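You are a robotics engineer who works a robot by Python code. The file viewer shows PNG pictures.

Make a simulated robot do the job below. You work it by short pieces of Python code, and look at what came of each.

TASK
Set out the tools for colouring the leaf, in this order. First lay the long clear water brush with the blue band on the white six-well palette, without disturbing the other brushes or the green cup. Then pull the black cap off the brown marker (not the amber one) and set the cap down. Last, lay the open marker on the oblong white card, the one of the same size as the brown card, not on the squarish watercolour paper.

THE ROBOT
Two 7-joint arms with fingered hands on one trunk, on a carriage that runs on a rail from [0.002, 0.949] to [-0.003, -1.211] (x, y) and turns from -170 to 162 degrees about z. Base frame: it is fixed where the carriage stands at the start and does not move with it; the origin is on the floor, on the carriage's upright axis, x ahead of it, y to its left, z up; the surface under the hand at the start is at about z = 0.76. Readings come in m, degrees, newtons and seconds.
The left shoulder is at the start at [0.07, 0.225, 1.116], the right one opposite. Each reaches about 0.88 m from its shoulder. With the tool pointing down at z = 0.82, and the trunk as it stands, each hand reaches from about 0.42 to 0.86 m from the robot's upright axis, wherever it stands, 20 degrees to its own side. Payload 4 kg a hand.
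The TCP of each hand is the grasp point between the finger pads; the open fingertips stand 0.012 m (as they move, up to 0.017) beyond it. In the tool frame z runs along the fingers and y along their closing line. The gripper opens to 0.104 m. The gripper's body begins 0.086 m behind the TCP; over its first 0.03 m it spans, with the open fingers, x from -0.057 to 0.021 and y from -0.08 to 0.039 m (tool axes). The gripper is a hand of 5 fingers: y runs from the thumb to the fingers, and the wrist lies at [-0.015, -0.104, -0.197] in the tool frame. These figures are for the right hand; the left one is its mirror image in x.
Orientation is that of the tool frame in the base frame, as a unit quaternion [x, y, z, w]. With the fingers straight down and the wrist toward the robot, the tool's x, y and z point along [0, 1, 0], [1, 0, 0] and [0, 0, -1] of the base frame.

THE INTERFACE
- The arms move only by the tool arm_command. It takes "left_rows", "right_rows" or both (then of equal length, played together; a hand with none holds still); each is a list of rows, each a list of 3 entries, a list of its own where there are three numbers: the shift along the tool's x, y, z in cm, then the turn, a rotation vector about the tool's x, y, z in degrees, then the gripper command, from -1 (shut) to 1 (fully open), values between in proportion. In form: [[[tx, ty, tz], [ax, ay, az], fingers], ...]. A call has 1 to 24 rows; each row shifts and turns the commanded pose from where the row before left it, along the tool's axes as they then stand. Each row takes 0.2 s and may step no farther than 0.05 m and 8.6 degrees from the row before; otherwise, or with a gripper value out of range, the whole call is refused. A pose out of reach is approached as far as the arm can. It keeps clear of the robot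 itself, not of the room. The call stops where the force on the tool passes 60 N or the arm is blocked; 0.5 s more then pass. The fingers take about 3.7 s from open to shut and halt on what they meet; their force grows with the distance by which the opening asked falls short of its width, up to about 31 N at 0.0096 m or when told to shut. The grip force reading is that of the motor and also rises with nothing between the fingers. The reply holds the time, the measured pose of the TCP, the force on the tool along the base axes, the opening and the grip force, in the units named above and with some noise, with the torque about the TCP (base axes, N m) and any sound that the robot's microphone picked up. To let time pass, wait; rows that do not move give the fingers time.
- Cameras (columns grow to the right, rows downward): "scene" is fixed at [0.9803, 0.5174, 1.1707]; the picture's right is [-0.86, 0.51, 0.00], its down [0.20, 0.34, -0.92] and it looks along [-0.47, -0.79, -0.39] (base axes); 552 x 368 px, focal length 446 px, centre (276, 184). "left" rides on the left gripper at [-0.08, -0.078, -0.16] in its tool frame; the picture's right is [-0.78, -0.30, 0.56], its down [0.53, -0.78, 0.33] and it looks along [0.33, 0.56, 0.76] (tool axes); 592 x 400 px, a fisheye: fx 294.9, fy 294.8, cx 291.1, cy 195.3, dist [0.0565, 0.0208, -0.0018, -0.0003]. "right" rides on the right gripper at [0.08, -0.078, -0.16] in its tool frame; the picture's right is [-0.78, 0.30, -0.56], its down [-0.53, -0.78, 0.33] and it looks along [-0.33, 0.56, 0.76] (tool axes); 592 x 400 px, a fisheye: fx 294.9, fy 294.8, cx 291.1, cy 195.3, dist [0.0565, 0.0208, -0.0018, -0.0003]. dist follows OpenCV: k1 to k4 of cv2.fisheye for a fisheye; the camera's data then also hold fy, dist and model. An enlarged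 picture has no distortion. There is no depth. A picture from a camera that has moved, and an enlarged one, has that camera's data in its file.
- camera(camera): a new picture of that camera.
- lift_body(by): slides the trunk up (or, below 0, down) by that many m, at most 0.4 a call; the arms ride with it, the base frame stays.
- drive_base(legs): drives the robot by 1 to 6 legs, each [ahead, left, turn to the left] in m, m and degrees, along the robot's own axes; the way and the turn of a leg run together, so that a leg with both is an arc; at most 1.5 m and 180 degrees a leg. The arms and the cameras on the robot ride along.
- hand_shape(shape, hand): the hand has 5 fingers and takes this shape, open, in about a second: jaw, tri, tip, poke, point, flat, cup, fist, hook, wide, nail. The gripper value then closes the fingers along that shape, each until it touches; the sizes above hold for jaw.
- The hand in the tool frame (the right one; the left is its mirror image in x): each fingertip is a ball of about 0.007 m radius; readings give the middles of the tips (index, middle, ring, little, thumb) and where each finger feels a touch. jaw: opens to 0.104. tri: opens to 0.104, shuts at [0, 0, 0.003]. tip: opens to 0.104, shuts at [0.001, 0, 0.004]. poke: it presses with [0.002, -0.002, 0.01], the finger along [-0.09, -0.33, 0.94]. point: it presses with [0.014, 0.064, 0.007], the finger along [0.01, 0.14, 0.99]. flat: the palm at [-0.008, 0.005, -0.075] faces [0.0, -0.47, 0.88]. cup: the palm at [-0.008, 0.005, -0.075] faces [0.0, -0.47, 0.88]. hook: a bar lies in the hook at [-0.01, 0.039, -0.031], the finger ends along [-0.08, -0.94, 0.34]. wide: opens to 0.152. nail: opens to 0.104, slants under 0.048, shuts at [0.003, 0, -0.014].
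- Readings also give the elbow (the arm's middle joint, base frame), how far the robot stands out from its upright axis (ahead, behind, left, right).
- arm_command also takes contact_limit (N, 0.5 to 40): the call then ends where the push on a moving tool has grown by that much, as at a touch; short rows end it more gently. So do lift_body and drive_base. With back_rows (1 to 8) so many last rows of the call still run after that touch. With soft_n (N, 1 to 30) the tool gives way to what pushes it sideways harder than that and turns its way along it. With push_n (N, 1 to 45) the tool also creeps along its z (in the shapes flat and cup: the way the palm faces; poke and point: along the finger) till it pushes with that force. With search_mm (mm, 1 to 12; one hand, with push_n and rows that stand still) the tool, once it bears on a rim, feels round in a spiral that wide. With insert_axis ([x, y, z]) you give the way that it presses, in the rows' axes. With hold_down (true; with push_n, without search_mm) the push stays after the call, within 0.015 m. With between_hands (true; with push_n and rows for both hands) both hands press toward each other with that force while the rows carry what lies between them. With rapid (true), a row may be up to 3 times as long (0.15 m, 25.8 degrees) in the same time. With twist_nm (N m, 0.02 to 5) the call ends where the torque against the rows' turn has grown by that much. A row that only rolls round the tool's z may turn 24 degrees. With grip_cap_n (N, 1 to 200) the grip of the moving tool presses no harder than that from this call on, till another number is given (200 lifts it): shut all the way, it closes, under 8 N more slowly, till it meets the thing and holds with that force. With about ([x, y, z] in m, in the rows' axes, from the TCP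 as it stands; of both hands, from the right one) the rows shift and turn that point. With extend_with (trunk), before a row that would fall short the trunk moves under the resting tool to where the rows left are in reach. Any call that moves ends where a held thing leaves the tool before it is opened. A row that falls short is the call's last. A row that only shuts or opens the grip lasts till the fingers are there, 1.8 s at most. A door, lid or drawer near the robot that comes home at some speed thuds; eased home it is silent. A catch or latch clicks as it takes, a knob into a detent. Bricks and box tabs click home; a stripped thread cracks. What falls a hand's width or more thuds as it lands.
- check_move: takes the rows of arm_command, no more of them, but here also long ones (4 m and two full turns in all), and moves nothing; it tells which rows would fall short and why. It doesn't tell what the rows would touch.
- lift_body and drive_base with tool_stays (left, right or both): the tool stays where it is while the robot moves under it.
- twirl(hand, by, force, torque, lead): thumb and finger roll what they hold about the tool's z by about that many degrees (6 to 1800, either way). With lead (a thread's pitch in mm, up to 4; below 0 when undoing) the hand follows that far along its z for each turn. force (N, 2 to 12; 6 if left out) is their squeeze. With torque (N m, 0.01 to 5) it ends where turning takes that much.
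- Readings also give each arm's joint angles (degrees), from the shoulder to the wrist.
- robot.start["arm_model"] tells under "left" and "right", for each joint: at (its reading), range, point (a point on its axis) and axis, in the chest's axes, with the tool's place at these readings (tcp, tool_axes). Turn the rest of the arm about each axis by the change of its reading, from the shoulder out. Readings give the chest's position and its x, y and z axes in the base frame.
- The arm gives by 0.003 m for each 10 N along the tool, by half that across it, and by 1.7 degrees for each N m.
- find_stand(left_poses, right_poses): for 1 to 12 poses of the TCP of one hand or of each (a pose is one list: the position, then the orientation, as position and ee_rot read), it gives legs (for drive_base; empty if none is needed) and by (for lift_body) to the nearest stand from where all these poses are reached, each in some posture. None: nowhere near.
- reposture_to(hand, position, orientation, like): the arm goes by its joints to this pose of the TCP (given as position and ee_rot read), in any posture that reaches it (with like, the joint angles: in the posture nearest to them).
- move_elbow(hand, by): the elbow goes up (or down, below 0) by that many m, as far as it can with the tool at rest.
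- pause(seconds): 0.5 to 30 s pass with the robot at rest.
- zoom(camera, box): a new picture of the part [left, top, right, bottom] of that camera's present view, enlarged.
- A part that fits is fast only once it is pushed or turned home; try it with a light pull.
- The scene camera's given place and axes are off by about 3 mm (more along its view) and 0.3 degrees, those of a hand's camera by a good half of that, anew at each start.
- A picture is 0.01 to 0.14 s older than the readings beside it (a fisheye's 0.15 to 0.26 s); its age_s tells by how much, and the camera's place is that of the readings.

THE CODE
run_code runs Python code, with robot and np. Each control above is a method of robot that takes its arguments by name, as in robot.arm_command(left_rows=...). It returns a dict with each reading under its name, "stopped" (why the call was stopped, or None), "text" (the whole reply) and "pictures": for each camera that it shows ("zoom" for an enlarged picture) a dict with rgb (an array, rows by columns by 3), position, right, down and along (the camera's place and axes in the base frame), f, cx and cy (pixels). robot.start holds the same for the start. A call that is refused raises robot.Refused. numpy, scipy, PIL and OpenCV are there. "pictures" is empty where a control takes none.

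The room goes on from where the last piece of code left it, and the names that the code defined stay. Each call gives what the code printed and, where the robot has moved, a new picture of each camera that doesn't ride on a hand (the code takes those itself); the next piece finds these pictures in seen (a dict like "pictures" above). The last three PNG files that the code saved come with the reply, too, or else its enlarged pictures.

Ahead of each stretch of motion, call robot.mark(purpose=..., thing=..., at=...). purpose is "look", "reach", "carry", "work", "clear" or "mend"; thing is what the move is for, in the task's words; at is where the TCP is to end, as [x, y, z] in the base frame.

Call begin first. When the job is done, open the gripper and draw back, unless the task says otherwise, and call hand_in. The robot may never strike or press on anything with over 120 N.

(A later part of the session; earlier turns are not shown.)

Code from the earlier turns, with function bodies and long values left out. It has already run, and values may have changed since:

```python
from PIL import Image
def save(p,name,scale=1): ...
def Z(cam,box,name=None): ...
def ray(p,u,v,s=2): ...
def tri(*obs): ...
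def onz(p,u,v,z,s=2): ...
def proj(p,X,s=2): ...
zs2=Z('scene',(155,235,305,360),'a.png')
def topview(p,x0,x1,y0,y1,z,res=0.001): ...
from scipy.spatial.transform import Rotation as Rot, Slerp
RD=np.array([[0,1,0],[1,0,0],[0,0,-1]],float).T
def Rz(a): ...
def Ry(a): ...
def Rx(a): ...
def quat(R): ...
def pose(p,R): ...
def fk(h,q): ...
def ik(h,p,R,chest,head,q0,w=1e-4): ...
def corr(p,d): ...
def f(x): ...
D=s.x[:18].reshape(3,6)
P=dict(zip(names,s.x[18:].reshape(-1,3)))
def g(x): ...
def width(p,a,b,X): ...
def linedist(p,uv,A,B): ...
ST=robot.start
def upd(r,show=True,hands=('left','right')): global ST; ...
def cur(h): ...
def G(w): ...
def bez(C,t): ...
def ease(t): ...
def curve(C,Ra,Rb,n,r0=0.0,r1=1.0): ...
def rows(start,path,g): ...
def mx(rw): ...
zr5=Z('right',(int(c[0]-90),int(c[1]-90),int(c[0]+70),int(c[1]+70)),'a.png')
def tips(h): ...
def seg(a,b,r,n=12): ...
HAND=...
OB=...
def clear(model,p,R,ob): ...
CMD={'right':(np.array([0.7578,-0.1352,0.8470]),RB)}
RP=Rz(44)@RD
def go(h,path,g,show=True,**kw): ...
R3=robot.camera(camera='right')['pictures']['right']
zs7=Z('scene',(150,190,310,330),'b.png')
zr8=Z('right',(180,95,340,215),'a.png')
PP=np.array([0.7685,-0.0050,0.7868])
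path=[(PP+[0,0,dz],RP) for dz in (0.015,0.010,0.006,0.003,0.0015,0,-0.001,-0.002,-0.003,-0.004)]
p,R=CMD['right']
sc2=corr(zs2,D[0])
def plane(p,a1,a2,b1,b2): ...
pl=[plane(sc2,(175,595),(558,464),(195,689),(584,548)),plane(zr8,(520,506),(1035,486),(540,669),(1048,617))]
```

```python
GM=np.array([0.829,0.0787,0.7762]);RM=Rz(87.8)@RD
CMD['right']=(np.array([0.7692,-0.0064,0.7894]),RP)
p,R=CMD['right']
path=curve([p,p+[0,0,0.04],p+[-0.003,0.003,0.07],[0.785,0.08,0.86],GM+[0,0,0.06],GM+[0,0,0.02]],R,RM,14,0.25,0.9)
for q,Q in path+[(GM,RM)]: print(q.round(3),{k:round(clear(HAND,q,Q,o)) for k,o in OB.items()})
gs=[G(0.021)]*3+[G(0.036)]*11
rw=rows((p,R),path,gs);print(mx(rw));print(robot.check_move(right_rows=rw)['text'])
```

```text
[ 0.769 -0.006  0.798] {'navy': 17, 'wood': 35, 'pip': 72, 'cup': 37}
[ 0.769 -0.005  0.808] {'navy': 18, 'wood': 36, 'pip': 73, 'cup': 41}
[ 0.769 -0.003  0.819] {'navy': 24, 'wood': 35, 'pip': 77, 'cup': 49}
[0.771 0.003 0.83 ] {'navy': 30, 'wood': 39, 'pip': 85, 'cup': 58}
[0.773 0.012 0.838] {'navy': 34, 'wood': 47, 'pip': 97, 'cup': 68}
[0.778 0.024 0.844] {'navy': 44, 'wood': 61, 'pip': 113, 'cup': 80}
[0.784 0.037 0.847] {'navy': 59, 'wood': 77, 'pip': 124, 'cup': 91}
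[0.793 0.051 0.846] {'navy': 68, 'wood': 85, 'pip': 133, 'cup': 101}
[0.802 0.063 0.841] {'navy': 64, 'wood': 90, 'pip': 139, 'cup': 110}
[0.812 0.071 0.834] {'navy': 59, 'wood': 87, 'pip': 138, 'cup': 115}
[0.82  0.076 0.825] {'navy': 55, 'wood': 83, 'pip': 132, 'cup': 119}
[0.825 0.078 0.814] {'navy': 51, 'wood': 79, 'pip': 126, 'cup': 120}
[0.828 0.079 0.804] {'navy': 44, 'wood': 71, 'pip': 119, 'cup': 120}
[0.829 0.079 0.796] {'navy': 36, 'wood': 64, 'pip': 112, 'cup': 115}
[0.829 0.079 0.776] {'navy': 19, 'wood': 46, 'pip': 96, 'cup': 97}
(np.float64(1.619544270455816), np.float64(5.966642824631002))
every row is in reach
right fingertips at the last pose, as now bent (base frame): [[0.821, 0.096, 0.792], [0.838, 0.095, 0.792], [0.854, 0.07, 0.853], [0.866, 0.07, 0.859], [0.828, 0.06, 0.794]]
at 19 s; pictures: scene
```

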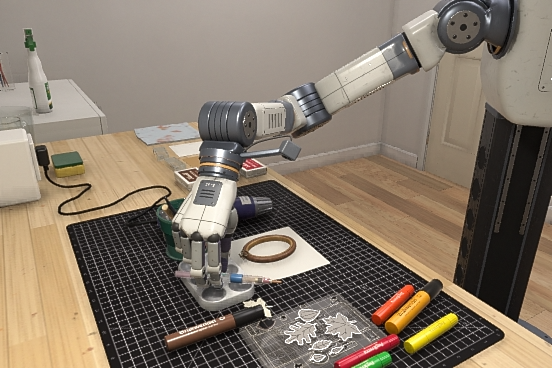

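```python
robot.mark(purpose='reach',thing='brown marker',at=GM.tolist())
r=go('right',path,gs)
R4=robot.camera(camera='right')['pictures']['right'];save(R4,'r.png',2)
zs10=Z('scene',(130,255,300,368),'b.png')
zr10=Z('right',(180,170,340,330),'a.png')
```

```text
t 22.4 stopped None base [0.0025, -0.0004, 49.7] chest [0.0003, -0.0005, 1.1153]
right {'position': [0.8288, 0.0781, 0.796], 'ee_rot': [0.018, 1.0, -0.002, 0.0], 'contact_force': [-0.1, -0.3, -0.3], 'moment': [0.02, -0.02, -0.03], 'gripper_width': 0.0333, 'gripper_force': 0.1, 'shape': 'tri', 'fingertips': [[0.009, 0.0257, 0.0036], [-0.0095, 0.0253, 0.004], [-0.0251, -0.0067, -0.055], [-0.0367, -0.0079, -0.0628], [-0.0016, -0.0263, 0.0038]], 'joint angles': [50.6, 49.4, -12.0, 37.1, 73.9, -81.1, -71.4], 'elbow': [0.5312, -0.1133, 0.9887]}
{"right joints allow a turn about the tool's z of": [170.0, -10.0]}
err mm [-0.2 -0.6 -0.2]
at 22 s; pictures: scene, r.png, b.png, a.png
```

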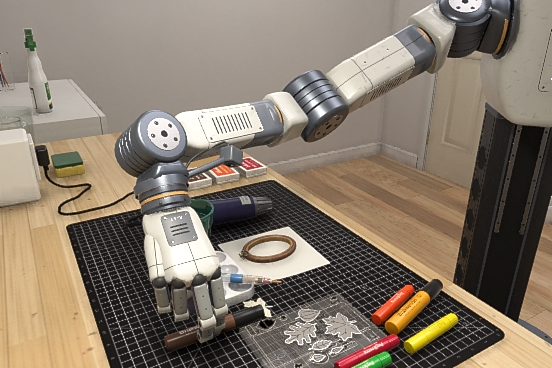

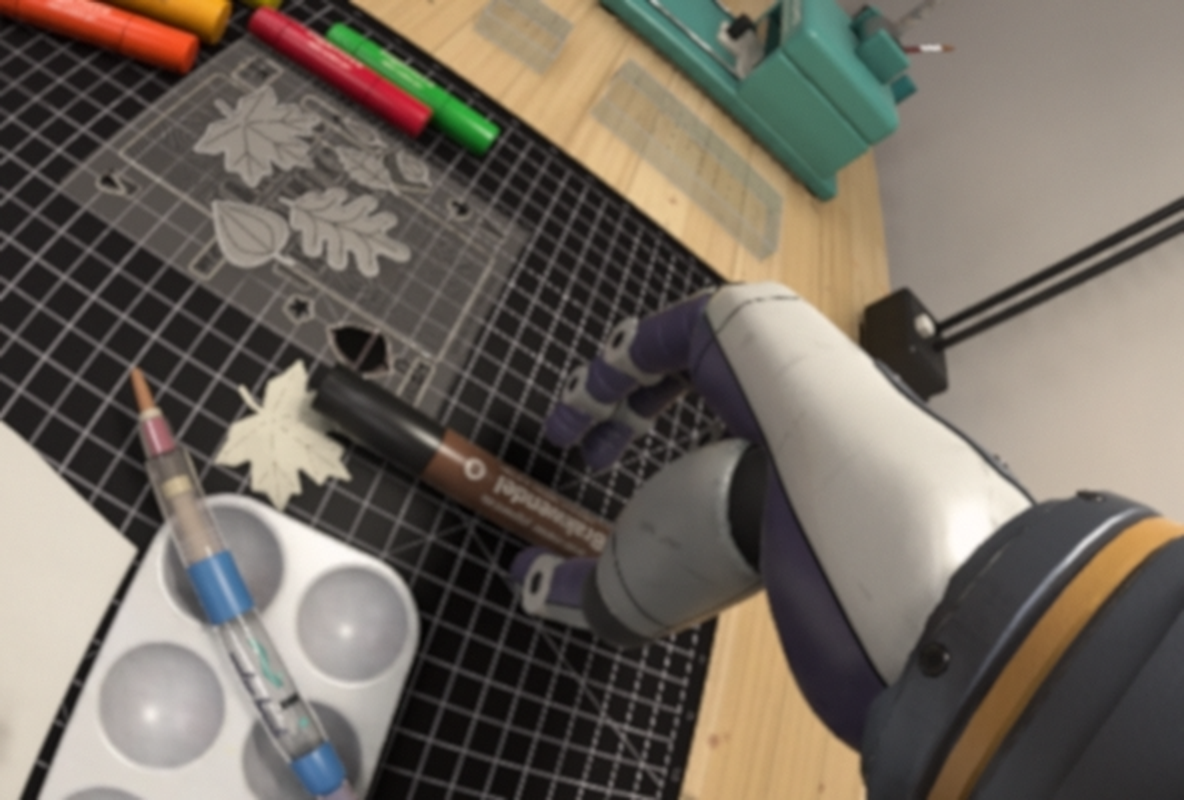

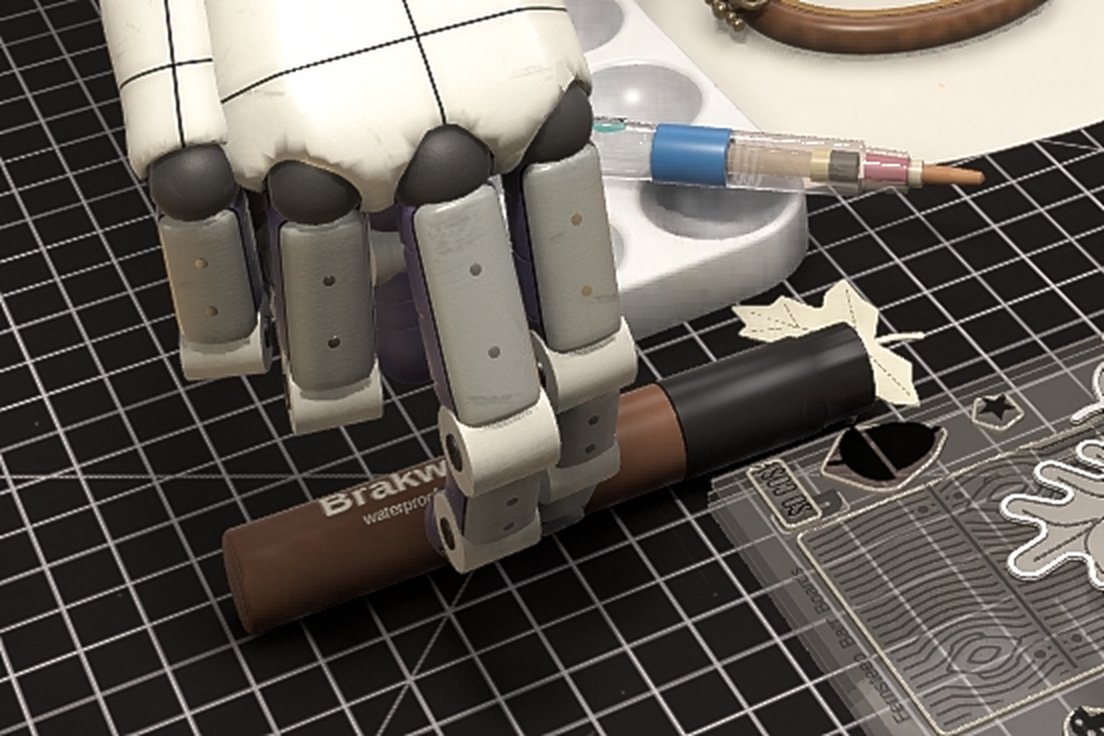

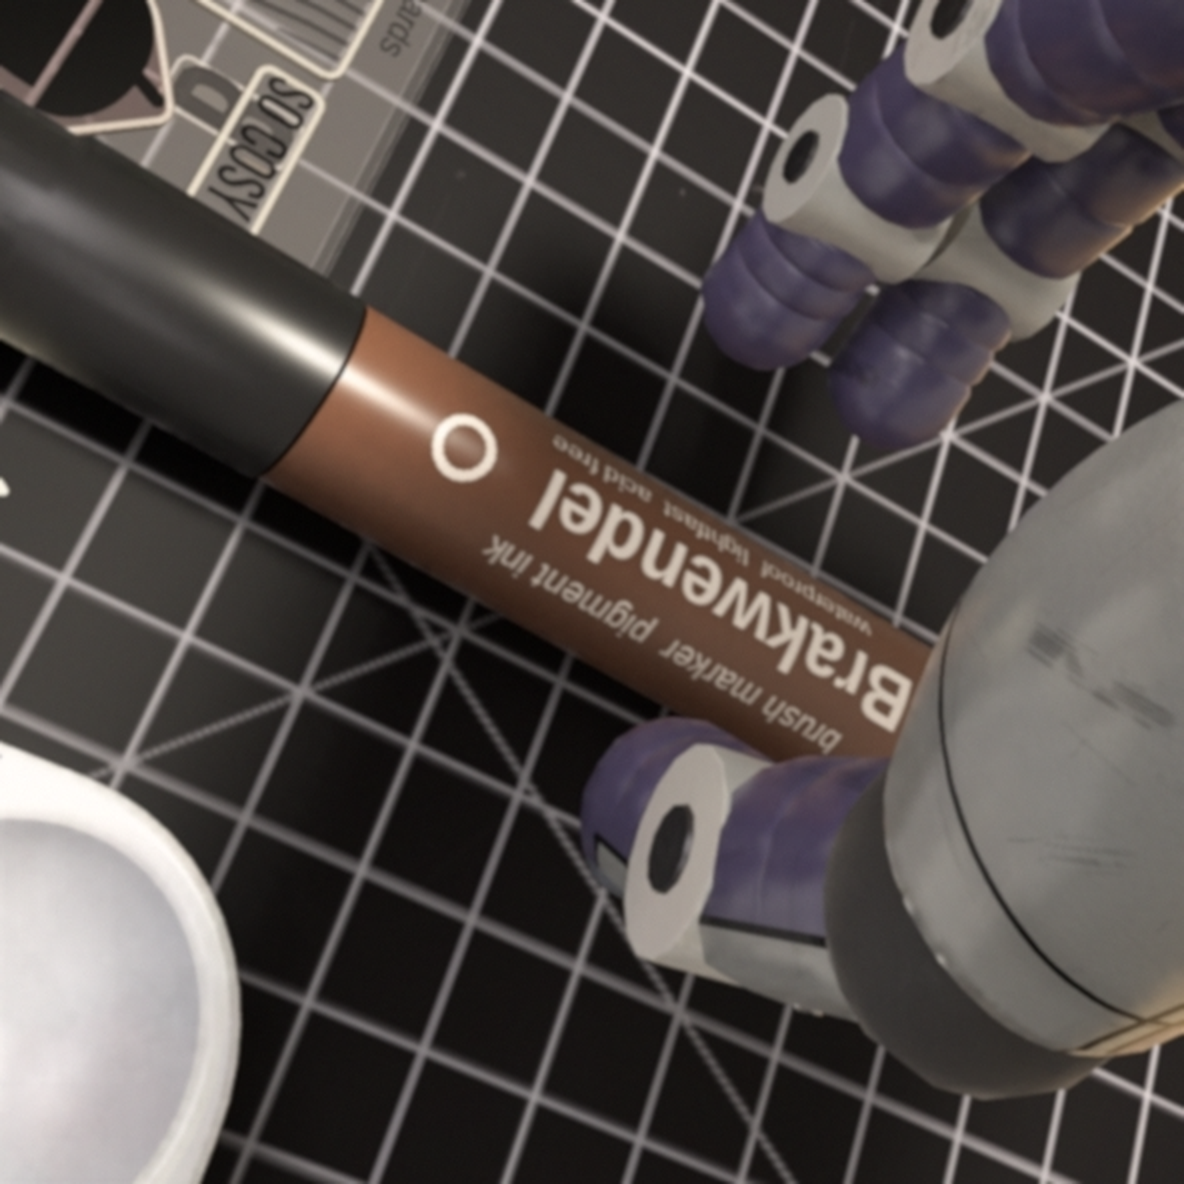

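```python
print('O',onz(zr10,464,447,0.7814))
path=[(GM+[0,0,dz],RM) for dz in (0.015,0.010,0.005,0.002,0.0005,-0.0005,-0.0015)]
r=go('right',path,G(0.036),contact_limit=2.0)
p=CMD['right'][0];CMD['right']=(p,RM)
r=go('right',[(p,RM)]*2,-1,grip_cap_n=12)
zs10=Z('scene',(130,255,300,368),'b.png')
zr10=Z('right',(110,130,340,330),'a.png')
```

```text
O [0.7997 0.0777 0.7814]
t 24.1 stopped None base [0.0025, -0.0004, 49.7] chest [0.0001, -0.0005, 1.1153]
right {'position': [0.829, 0.079, 0.7757], 'ee_rot': [0.019, 1.0, -0.002, 0.001], 'contact_force': [0.3, -0.3, 1.3], 'moment': [0.01, 0.01, -0.01], 'gripper_width': 0.0333, 'gripper_force': 0.1, 'shape': 'tri', 'fingertips': [[0.009, 0.0257, 0.0036], [-0.0095, 0.0253, 0.004], [-0.0251, -0.0067, -0.055], [-0.0367, -0.0079, -0.0628], [-0.0016, -0.0263, 0.0038]], 'touch': [[0.0129, 0.026, 0.0112], None, None, None, [0.0034, -0.0284, 0.0123]], 'joint angles': [50.4, 48.1, -11.9, 33.9, 73.7, -79.1, -74.0], 'elbow': [0.5309, -0.1058, 0.9837]}
{"right joints allow a turn about the tool's z of": [170.0, -10.0]}
err mm [0.  0.3 1. ]
t 26.1 stopped None base [0.0025, -0.0004, 49.7] chest [-0.0002, -0.0005, 1.1153]
right {'position': [0.83, 0.0795, 0.7752], 'ee_rot': [0.019, 1.0, -0.001, 0.0], 'contact_force': [-1.0, 0.4, 1.9], 'mean force': [0.17, -0.36, 2.25], 'moment': [0.05, 0.05, -0.01], 'gripper_width': 0.013, 'gripper_force': 12.1, 'shape': 'tri', 'fingertips': [[0.0079, 0.0134, 0.0041], [-0.0089, 0.0135, 0.004], [-0.0246, -0.007, -0.0616], [-0.0353, -0.0069, -0.0687], [0.0004, -0.016, 0.0036]], 'touch': [[0.0077, 0.01, 0.0065], [-0.0088, 0.0091, 0.0032], None, None, [-0.0006, -0.0112, 0.0032]], 'joint angles': [50.3, 48.1, -11.8, 33.9, 73.7, -79.2, -73.9], 'elbow': [0.5309, -0.1058, 0.9837]}
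{"right joints allow a turn about the tool's z of": [170.0, -10.0]}
err mm [1.  0.8 0.5]
at 26 s; pictures: scene, b.png, a.png
```

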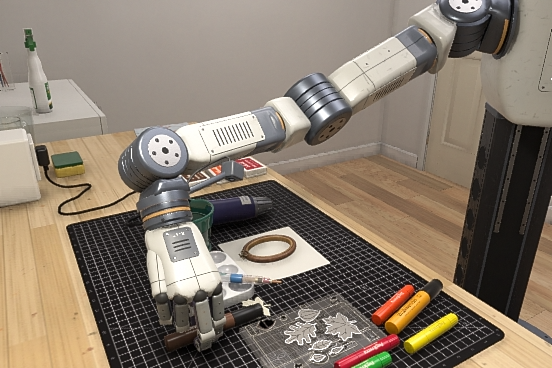

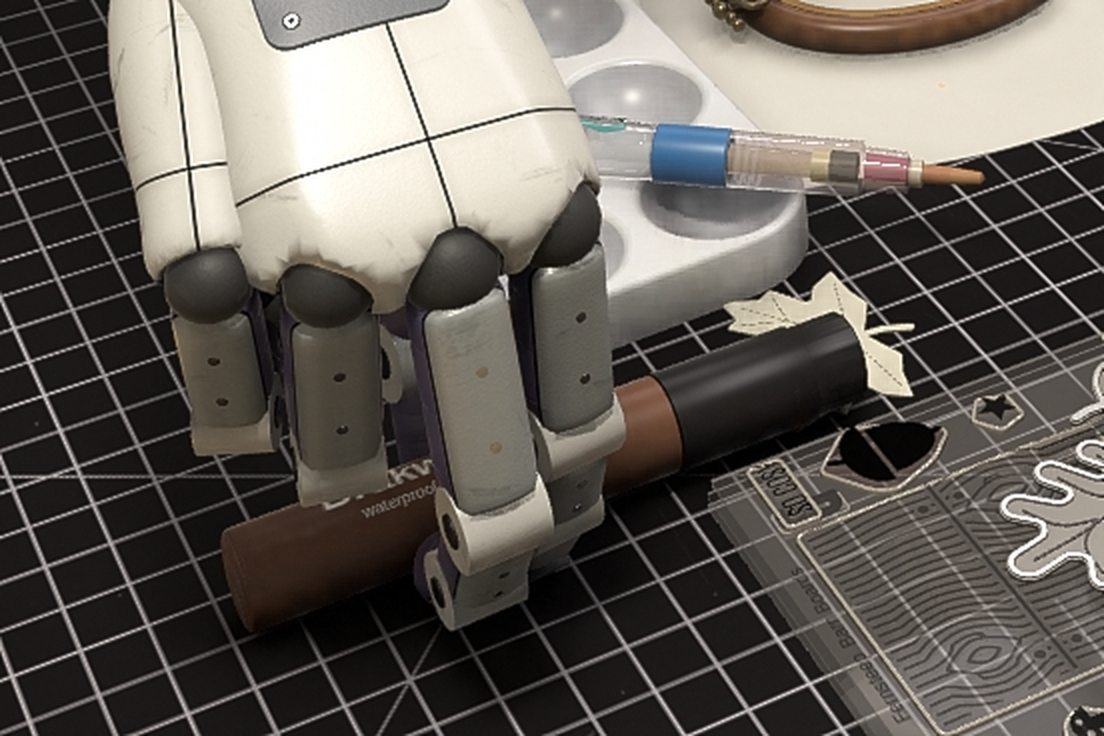

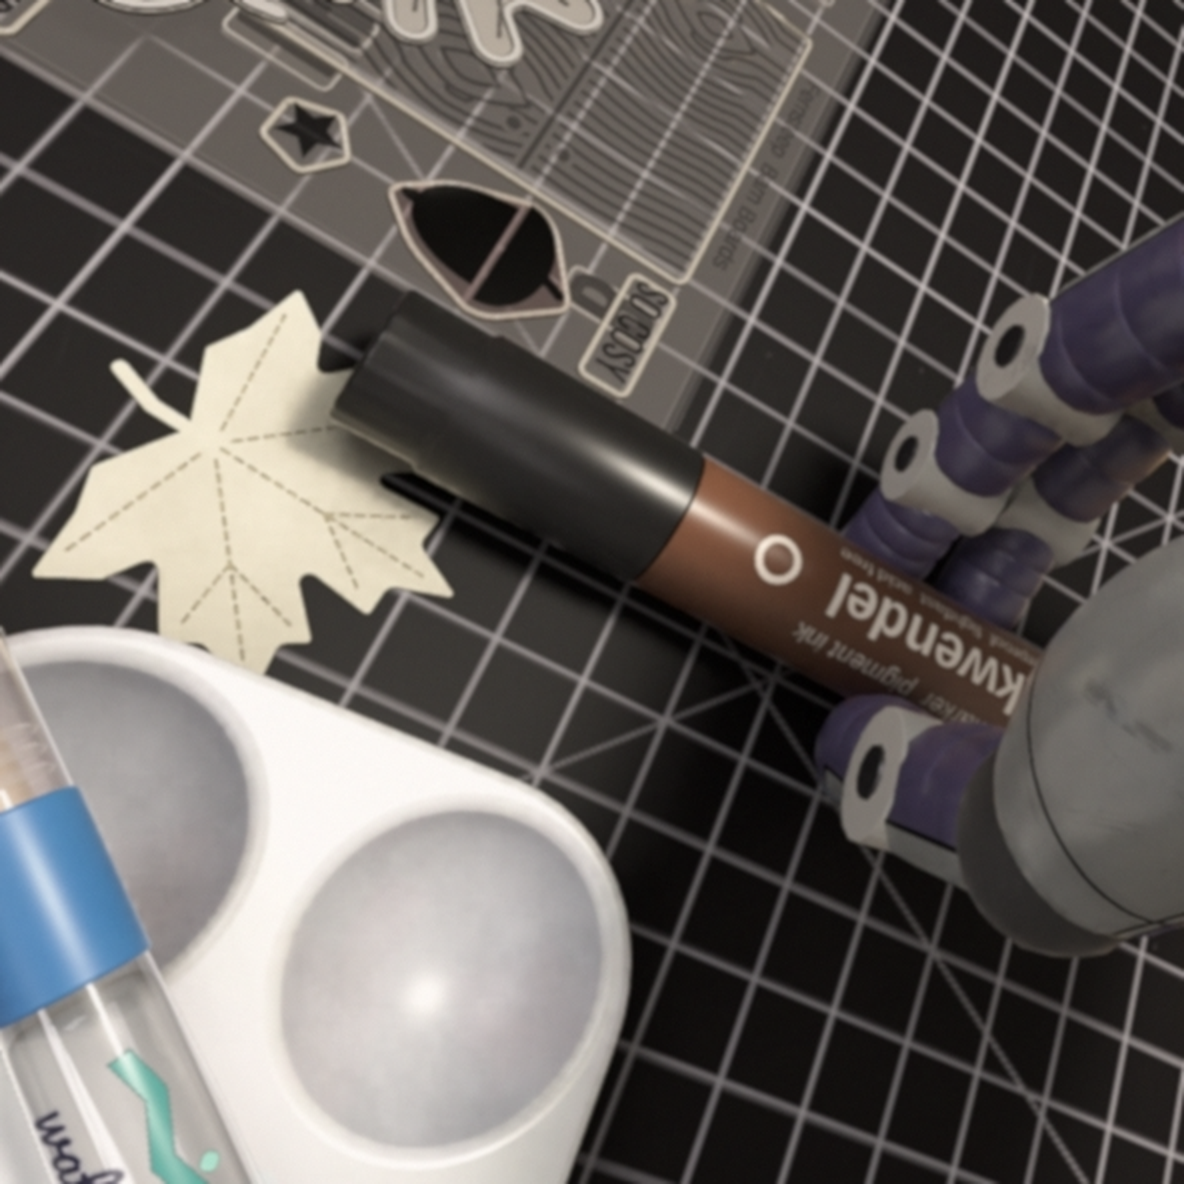

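```python
HAND2=HAND+seg([0.02,-0.09,-0.17],[0.08,-0.078,-0.16],0.015)
HL=[(m[0]*[-1,1,1],m[1]) for m in HAND2]
def world(model,p,R): return [(R@m[0]+p,m[1]) for m in model]
ch=np.array([0,0,1.1155])
for psi in (0,15):
  for roll in (40,50):
    pr=np.array([0.58,-0.15,0.93]);Rr=Rz(psi)@RD;Rl=Rz(psi)@Ry(-roll)@RD
    pl=pr+Rr@[0.066,-0.001,0.0035]-Rl@[0,-0.001,0.0035]
    a=ik('right',pr,Rr,ch,0,np.array([50,40,-20,90,60,-80,0.]));b=ik('left',pl,Rl,ch,0,np.array(ST['left_joint angles']))
    print(psi,roll,a[0].round(),round(a[1],1),b[0].round(),round(b[1],1),b[3][3],b[3][5],'clear',clear(HAND2,pr,Rr,world(HL,pl,Rl)),clear(HAND2,pr,Rr,world(HL,np.array([0.609,0.1385,1.024]),RD)))
H=Rz(49.7)
CP=H@np.array([0.58,-0.15,0.93]);RC=H@Rz(5)@RD
p,R=CMD['right']
path=curve([p,p+[0,0,0.05],p+[-0.01,0.02,0.12],[0.66,0.22,0.93],CP],R,RC,16,0.25,1)
for q,Q in path[:8]: print(q.round(3),{k:round(clear(HAND,q,Q,o)) for k,o in OB.items()})
rw=rows((p,R),path,-1);print(CP,mx(rw));print(robot.check_move(right_rows=rw)['text'])
```

```text
0 40 [  50.   25.  -34.  110.   29. -105.   40.] 0.0 [ 64.   7. -83. 105. -12. -96.  82.] 0.0 [0.3764 0.2485 0.9687] [ 0.3708 -0.069   1.0138] clear 21.000672794782123 111.8309302945515
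0 50 [  50.   25.  -34.  110.   29. -105.   40.] 0.0 [ 63.   8. -89. 105. -24. -96.  86.] 0.0 [0.3739 0.2511 0.9639] [ 0.3588 -0.069   0.9763] clear 21.021646731511076 111.8309302945515
15 40 [ 50.  29. -33. 109.  40. -97.  28.] 0.0 [  82.   -3. -100.   98.    9. -114.  106.] 0.0 [0.4048 0.1869 1.0659] [ 0.357  -0.1259  1.0138] clear 21.000672794782094 134.3248067033948
15 50 [ 50.  29. -33. 109.  40. -97.  28.] 0.0 [  65.   -3.  -92.   97.  -22. -114.   89.] 0.0 [0.3771 0.1901 0.9724] [ 0.3454 -0.129   0.9763] clear 21.021646731511034 134.3248067033948
[0.829 0.079 0.782] {'navy': 24, 'wood': 52, 'pip': 101, 'cup': 102}
[0.828 0.08  0.792] {'navy': 33, 'wood': 61, 'pip': 109, 'cup': 111}
[0.826 0.082 0.804] {'navy': 45, 'wood': 72, 'pip': 120, 'cup': 122}
[0.822 0.086 0.819] {'navy': 59, 'wood': 86, 'pip': 134, 'cup': 128}
[0.815 0.093 0.834] {'navy': 74, 'wood': 102, 'pip': 149, 'cup': 137}
[0.803 0.104 0.85 ] {'navy': 93, 'wood': 121, 'pip': 168, 'cup': 150}
[0.785 0.119 0.866] {'navy': 117, 'wood': 144, 'pip': 191, 'cup': 168}
[0.762 0.138 0.881] {'navy': 147, 'wood': 173, 'pip': 218, 'cup': 193}
[0.4895 0.3453 0.93  ] (np.float64(4.994440628557956), np.float64(3.428761574074071))
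every row is in reach
right fingertips at the last pose, as now bent (base frame): [[0.491, 0.36, 0.926], [0.505, 0.351, 0.926], [0.506, 0.325, 0.992], [0.515, 0.319, 0.998], [0.481, 0.332, 0.927]]
at 26 s; pictures: scene
```

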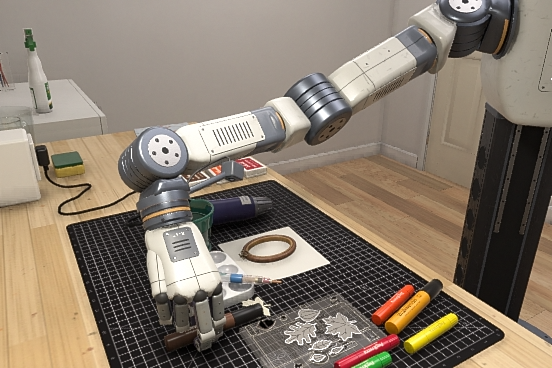

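```python
CP=H@np.array([0.59,-0.16,0.94]);RC=H@Ry(-8)@RD
p,R=CMD['right']
path=curve([p,p+[0,0,0.05],p+[-0.01,0.02,0.12],[0.66,0.22,0.94],CP],R,RC,18,0.25,1)
robot.mark(purpose='carry',thing='brown marker',at=CP.tolist())
r=go('right',path,-1)
if r['stopped'] is None and r['right_gripper_width']>0.008:
    robot.mark(purpose='carry',thing='brown marker',at=[0.59,-0.58,0.94])
    a=np.radians(49.7)
    r=upd(robot.drive_base(legs=[[-0.42*np.sin(a),-0.42*np.cos(a),-49.7]]))
R5=robot.camera(camera='right')['pictures']['right'];save(R5,'r.png',2)
L5=robot.camera(camera='left')['pictures']['left'];save(L5,'l.png',2)
```

```text
t 30.2 stopped None base [0.0025, -0.0004, 49.7] chest [0.0002, -0.0004, 1.1156]
right {'position': [0.5041, 0.3458, 0.9412], 'ee_rot': [0.345, 0.936, 0.064, 0.025], 'contact_force': [0.6, 0.4, 0.0], 'moment': [-0.02, -0.01, -0.01], 'gripper_width': 0.013, 'gripper_force': 12.3, 'shape': 'tri', 'fingertips': [[0.0079, 0.0134, 0.0041], [-0.0093, 0.0131, 0.0031], [-0.025, -0.0038, -0.0658], [-0.0369, -0.0061, -0.0705], [0.0004, -0.016, 0.0036]], 'touch': [[0.0074, 0.0079, 0.0037], [-0.0094, 0.0093, 0.0035], None, None, [-0.0001, -0.0113, 0.0025]], 'joint angles': [47.3, 27.8, -32.9, 114.4, 24.6, -99.8, 39.9], 'elbow': [0.4831, -0.0087, 0.9218]}
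{"right joints allow a turn about the tool's z of": [30.0, -220.0]}
err mm [ 0.4671 -0.6879  1.2   ]
t 33.3 stopped None base [0.0007, -0.373, 0.9] chest [-0.0009, -0.3708, 1.1171]
left {'position': [0.6069, -0.2255, 1.0237], 'ee_rot': [0.703, 0.711, 0.0, 0.0], 'contact_force': [0.2, 0.2, 0.0], 'moment': [0.01, -0.02, 0.0], 'gripper_width': 0.1037, 'gripper_force': 0.1, 'shape': 'jaw', 'fingertips': [[-0.0057, 0.058, 0.0031], [0.0108, 0.0586, 0.004], [0.0279, 0.0597, 0.0], [0.0426, 0.0569, -0.0187], [0.0, -0.0587, 0.0019]], 'joint angles': [74.2, 30.1, -49.5, 100.5, 47.4, -102.3, 49.0], 'elbow': [0.3563, 0.0163, 1.0439]}
right {'position': [0.5886, -0.525, 0.9415], 'ee_rot': [0.702, 0.708, 0.048, 0.048], 'contact_force': [0.1, -0.3, 0.2], 'moment': [0.03, 0.0, -0.01], 'gripper_width': 0.0119, 'gripper_force': 12.1, 'shape': 'tri', 'fingertips': [[0.0088, 0.0121, 0.0041], [-0.0093, 0.0131, 0.0031], [-0.025, -0.0038, -0.0658], [-0.0369, -0.0061, -0.0705], [-0.0003, -0.0169, 0.0037]], 'touch': [[0.009, 0.0072, 0.0043], [-0.0098, 0.0077, 0.0032], None, None, [0.0002, -0.0104, 0.003]], 'joint angles': [47.2, 27.8, -32.9, 114.4, 24.7, -99.8, 39.8], 'elbow': [0.312, -0.7401, 0.9198]}
{'cut short': 'leg 1'}
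at 33 s; pictures: scene, r.png, l.png
```

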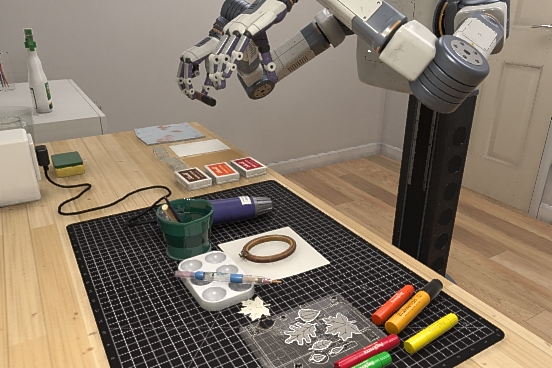

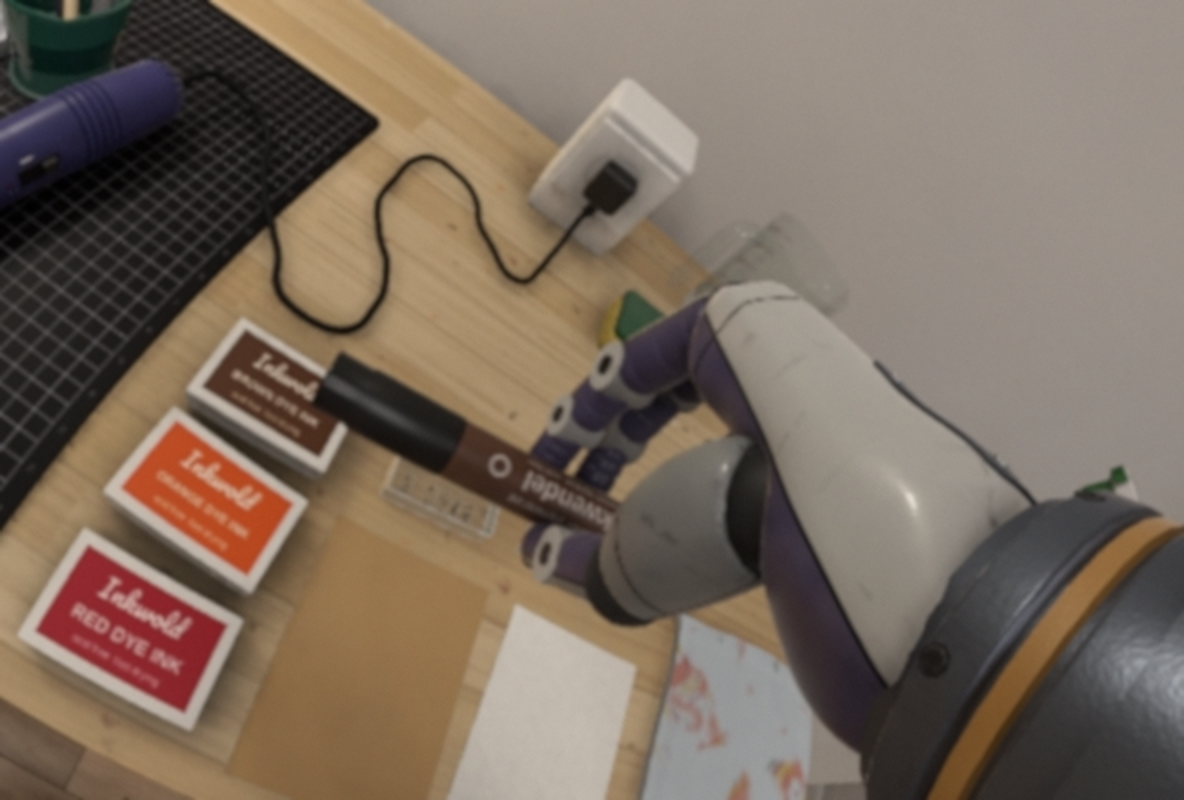

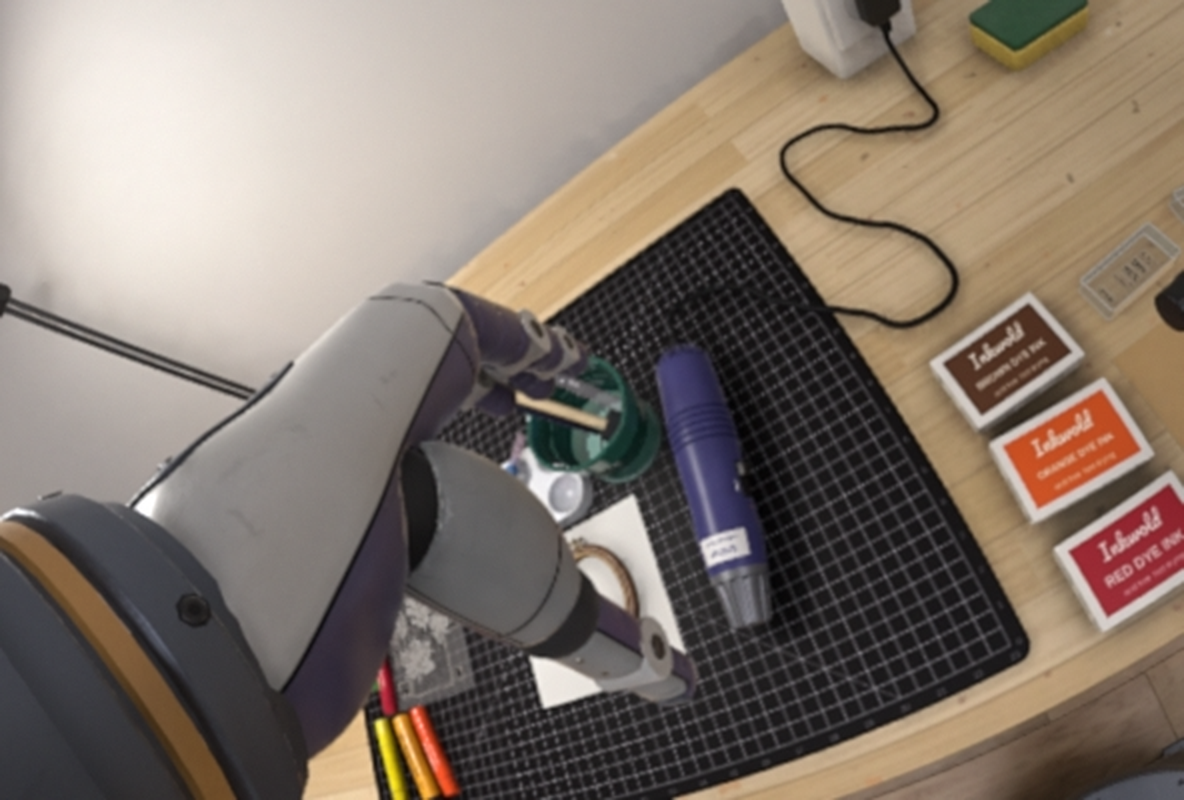

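```python
robot.mark(purpose='reach',thing='black cap',at=[0.587,-0.46,0.94])
r=upd(robot.hand_shape(shape='tri',hand='left'))
def avgpose(n=8):
    rs=[robot.camera(camera='scene') for i in range(n)]
    return {h:(np.mean([r[h+'_position'] for r in rs],0),Rot.from_quat([r[h+'_ee_rot'] for r in rs]).mean().as_matrix()) for h in ('left','right')}
try:
    AV=avgpose();print(AV)
except Exception as e: print('no readings',e)
za=Z('scene',(170,65,245,115),'a.png')
zb=Z('right',(140,140,340,320),'b.png')
zc=Z('left',(532,120,592,190),'c.png')
```

```text
t 34.2 stopped None base [0.0007, -0.3732, 0.9] chest [-0.0009, -0.3706, 1.1171]
left {'position': [0.6069, -0.2254, 1.0236], 'ee_rot': [0.702, 0.712, 0.0, -0.001], 'contact_force': [-0.4, 0.2, -0.1], 'moment': [-0.01, -0.01, 0.01], 'gripper_width': 0.102, 'gripper_force': 0.1, 'shape': 'tri', 'fingertips': [[-0.0098, 0.0579, 0.0029], [0.0088, 0.0592, 0.0038], [0.0261, -0.0073, -0.0521], [0.0374, -0.0089, -0.0561], [0.0, -0.0587, 0.0019]], 'joint angles': [74.2, 30.1, -49.5, 100.5, 47.4, -102.3, 49.1], 'elbow': [0.3563, 0.0163, 1.0439]}
right {'position': [0.5886, -0.5249, 0.9416], 'ee_rot': [0.702, 0.708, 0.048, 0.048], 'contact_force': [-0.3, 0.5, 0.2], 'moment': [0.02, 0.0, 0.03], 'gripper_width': 0.0119, 'gripper_force': 12.1, 'shape': 'tri', 'fingertips': [[0.0088, 0.0121, 0.0041], [-0.0093, 0.0131, 0.0031], [-0.025, -0.0038, -0.0658], [-0.0369, -0.0061, -0.0705], [-0.0003, -0.0169, 0.0037]], 'touch': [[0.0089, 0.0068, 0.0038], [-0.0095, 0.0078, 0.0019], None, None, [0.0007, -0.0112, 0.0032]], 'joint angles': [47.2, 27.8, -32.9, 114.4, 24.7, -99.8, 39.8], 'elbow': [0.312, -0.7401, 0.9198]}
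{}
no readings 'left_position'
at 34 s; pictures: scene, a.png, b.png, c.png
```

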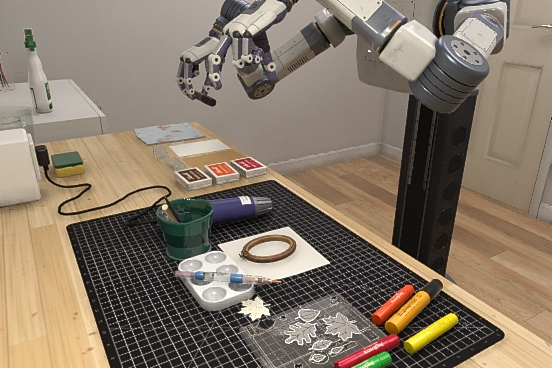

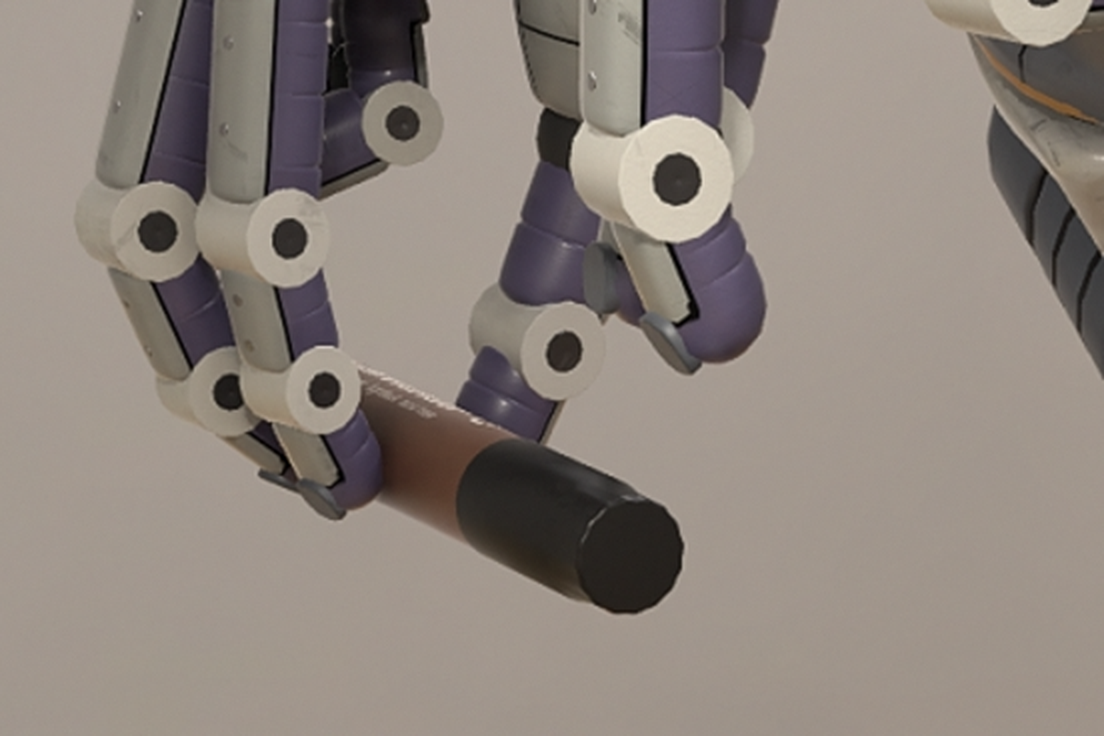

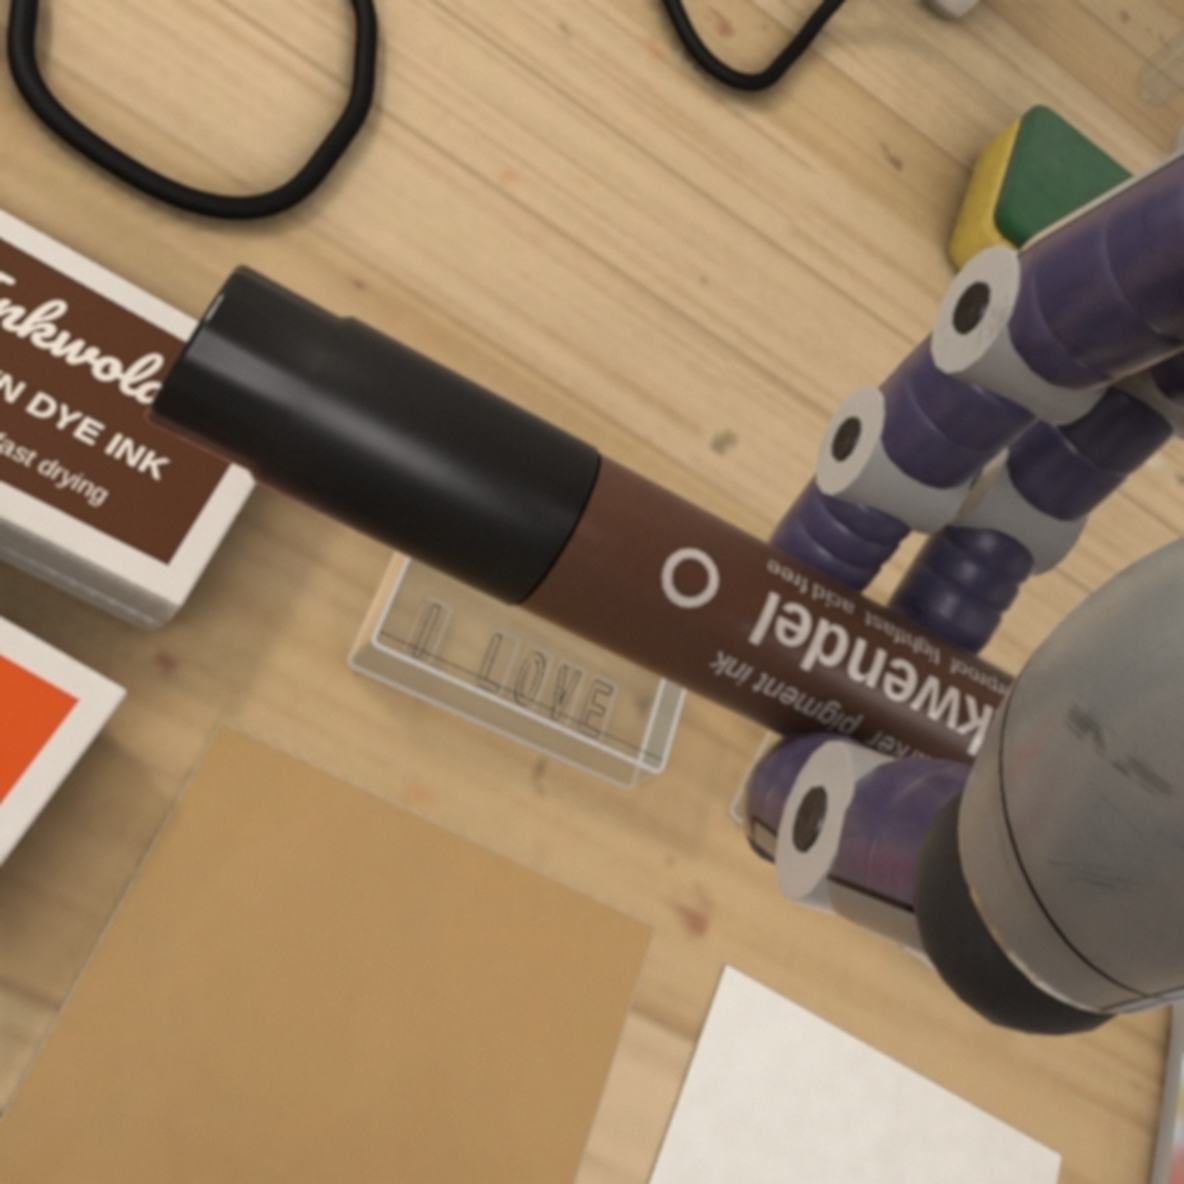

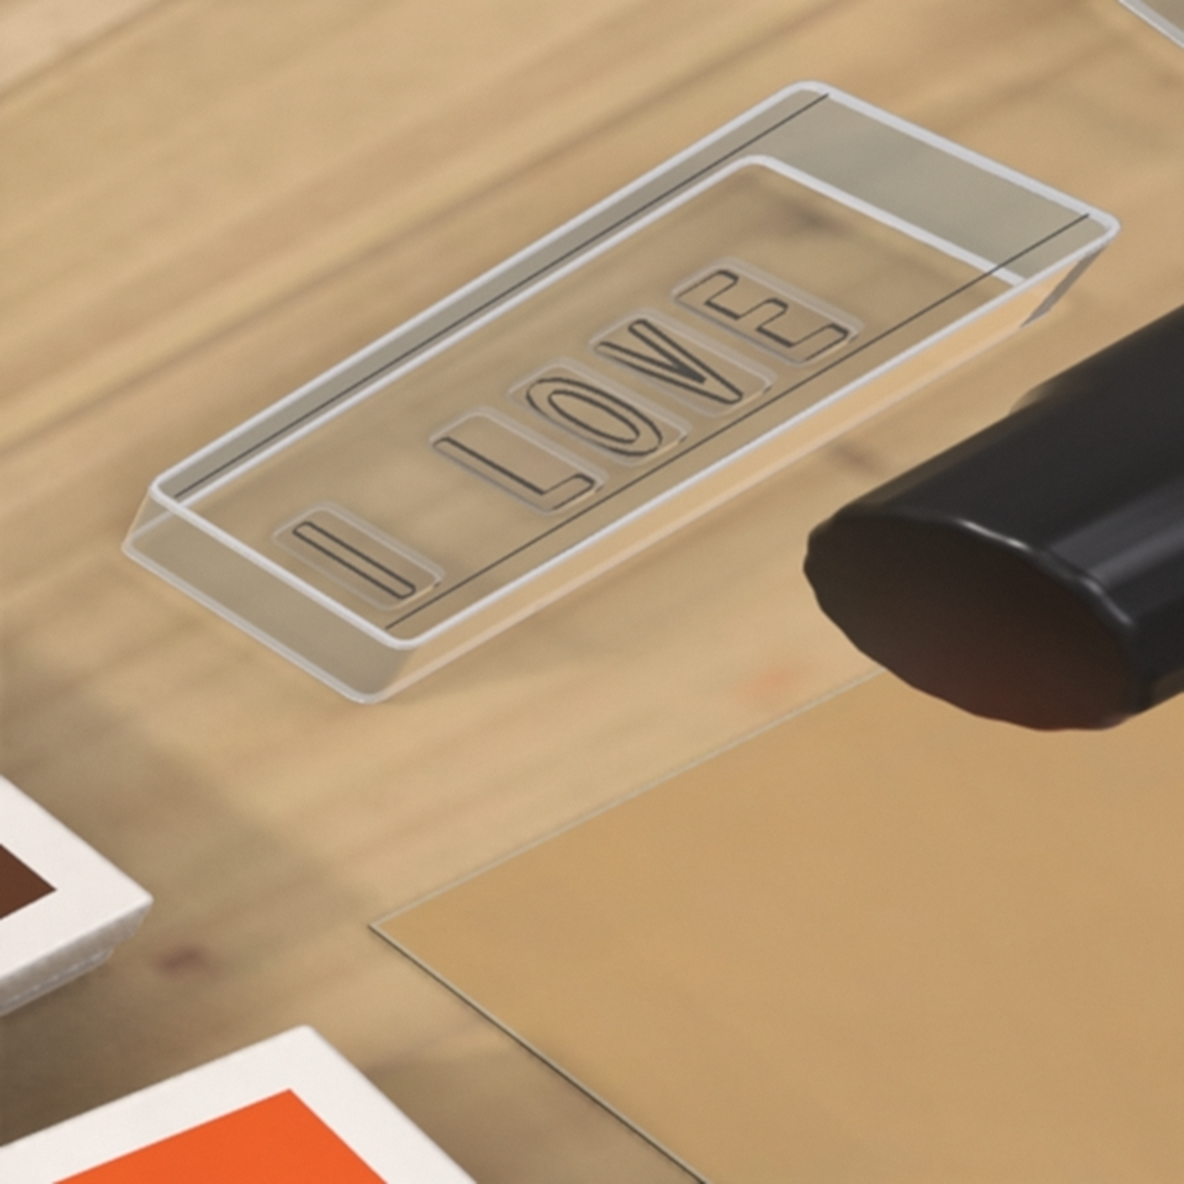

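```python
pr,Rr=cur('right');T=tips('right');sa=corr(za,D[0])
print('tips scene',proj(sa,T[[0,1,4]]).round().tolist(),'hand',proj(zb,T[[0,1,4]]).round().tolist())
# hand camera offset from the fingertip check (about 1.2 mm)
def hc(p,du=-16/ (2*zr5['f']),dv=7/(2*zr5['f'])):
    q=dict(p);q['cx']=p['cx']+du*p['f'];q['cy']=p['cy']+dv*p['f'];return q
E,e=tri((sa,630,556),(hc(zb),200,343),(corr(zc,D[1]),975,620));print('end',E,e,Rr.T@(E-pr))
E2,e=tri((sa,630,556),(hc(zb),200,343));print('end',E2,e,Rr.T@(E2-pr))
J,e=tri((sa,512,499),(hc(zb),558,530));print('joint',J,e,Rr.T@(J-pr))
print('dir',(E2-J)/np.linalg.norm(E2-J),Rr.T@(E2-J)/np.linalg.norm(E2-J),np.linalg.norm(E2-J))
print('grip centre',(T[0]+T[1]+2*T[4])/4)
print('card',onz(zb,726,966,.7603),onz(zb,1061,1155,.7603))
Image.fromarray(topview(L5,0.4,1.0,-0.6,0.1,0.762,0.0007)).save('c.png')
```

```text
tips scene [[347.0, 472.0], [301.0, 446.0], [490.0, 464.0]] hand [[818.0, 559.0], [935.0, 619.0], [800.0, 804.0]]
end [ 0.5834 -0.4425  0.938 ] [1.1948 0.828  0.3689] [ 0.0825 -0.005   0.0029]
end [ 0.5832 -0.4424  0.9379] [1.0111 1.0111] [ 0.0826 -0.0051  0.003 ]
joint [ 0.5855 -0.4848  0.9393] [0.906 0.906] [ 0.0401 -0.003   0.0018]
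dir [-0.0533  0.998  -0.033 ] [ 0.9985 -0.0488  0.0261] 0.042514418048717494
grip centre [ 0.587  -0.5252  0.9377]
card [ 0.6204 -0.6075  0.7603] [ 0.6166 -0.7128  0.7603]
at 34 s; pictures: c.png
```

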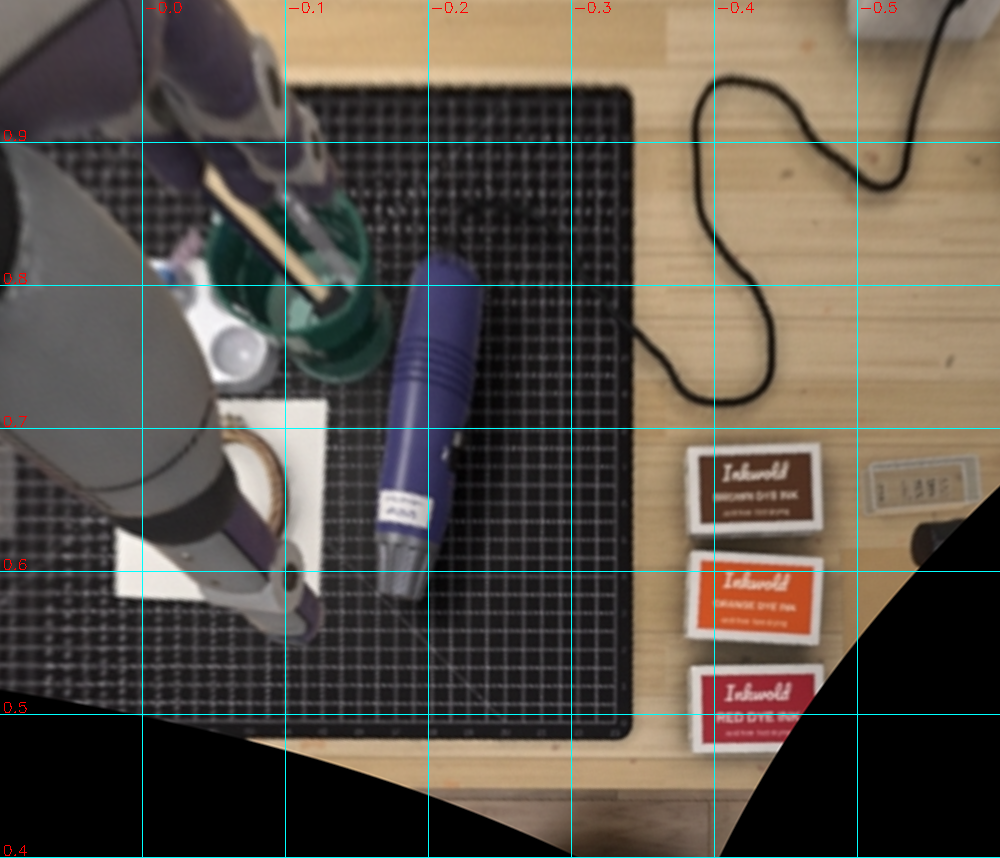

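```python
AX=np.array([-0.047,0.999,-0.008]);AX/=np.linalg.norm(AX)
C=np.array([0.5845,-0.4643,0.9382]);RL=Rz(2.7)@Ry(-52)@RD
GL=C-RL@[0,-0.0013,0.003]
CMD['left']=cur('left');CMD['right']=cur('right')
p,R=CMD['left']
path=curve([p,[0.585,-0.31,0.98],GL+AX*0.07-RL[:,2]*0.02,GL+AX*0.02-RL[:,2]*0.01,GL],R,RL,16,0,0.7)
print([round(clear(HAND2,pr,Rr,world(HL,q,Q))) for q,Q in path])
rw=rows((p,R),path,G(0.036));print(GL,mx(rw));print(robot.check_move(left_rows=rw)['text'])
CAP=np.array([0.60,-0.285,0.7755]);RCAP=Rz(-15)@RD
CARD=np.array([0.556,-0.659,0.7745]);RCARD=Rz(84)@RD
print(robot.check_move(left_rows=rows((p,R),[path[9],path[-1],(GL+AX*0.06,RL),(CAP+[0,0,0.1],RCAP),(CAP,RCAP)],0),right_rows=rows((pr,Rr),[(pr,Rr)]*3+[(CARD+[0,0,0.1],RCARD),(CARD,RCARD)],-1))['text'])
```

```text
[104, 81, 55, 29, 9, 6, 20, 35, 28, 26, 27, 30, 29, 22, 17, 14]
[ 0.5829 -0.4644  0.9411] (np.float64(2.4143551302143895), np.float64(5.805580476824837))
every row is in reach
left fingertips at the last pose, as now bent (base frame): [[0.621, -0.471, 0.987], [0.621, -0.453, 0.987], [0.536, -0.44, 0.969], [0.531, -0.429, 0.97], [0.548, -0.465, 0.895]]
every row is in reach
left fingertips at the last pose, as now bent (base frame): [[0.654, -0.308, 0.774], [0.659, -0.291, 0.773], [0.6, -0.258, 0.829], [0.601, -0.246, 0.833], [0.543, -0.269, 0.775]]
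right fingertips at the last pose, as now bent (base frame): [[0.55, -0.647, 0.771], [0.568, -0.648, 0.772], [0.582, -0.667, 0.841], [0.594, -0.67, 0.846], [0.556, -0.677, 0.772]]
at 34 s; pictures: scene
```

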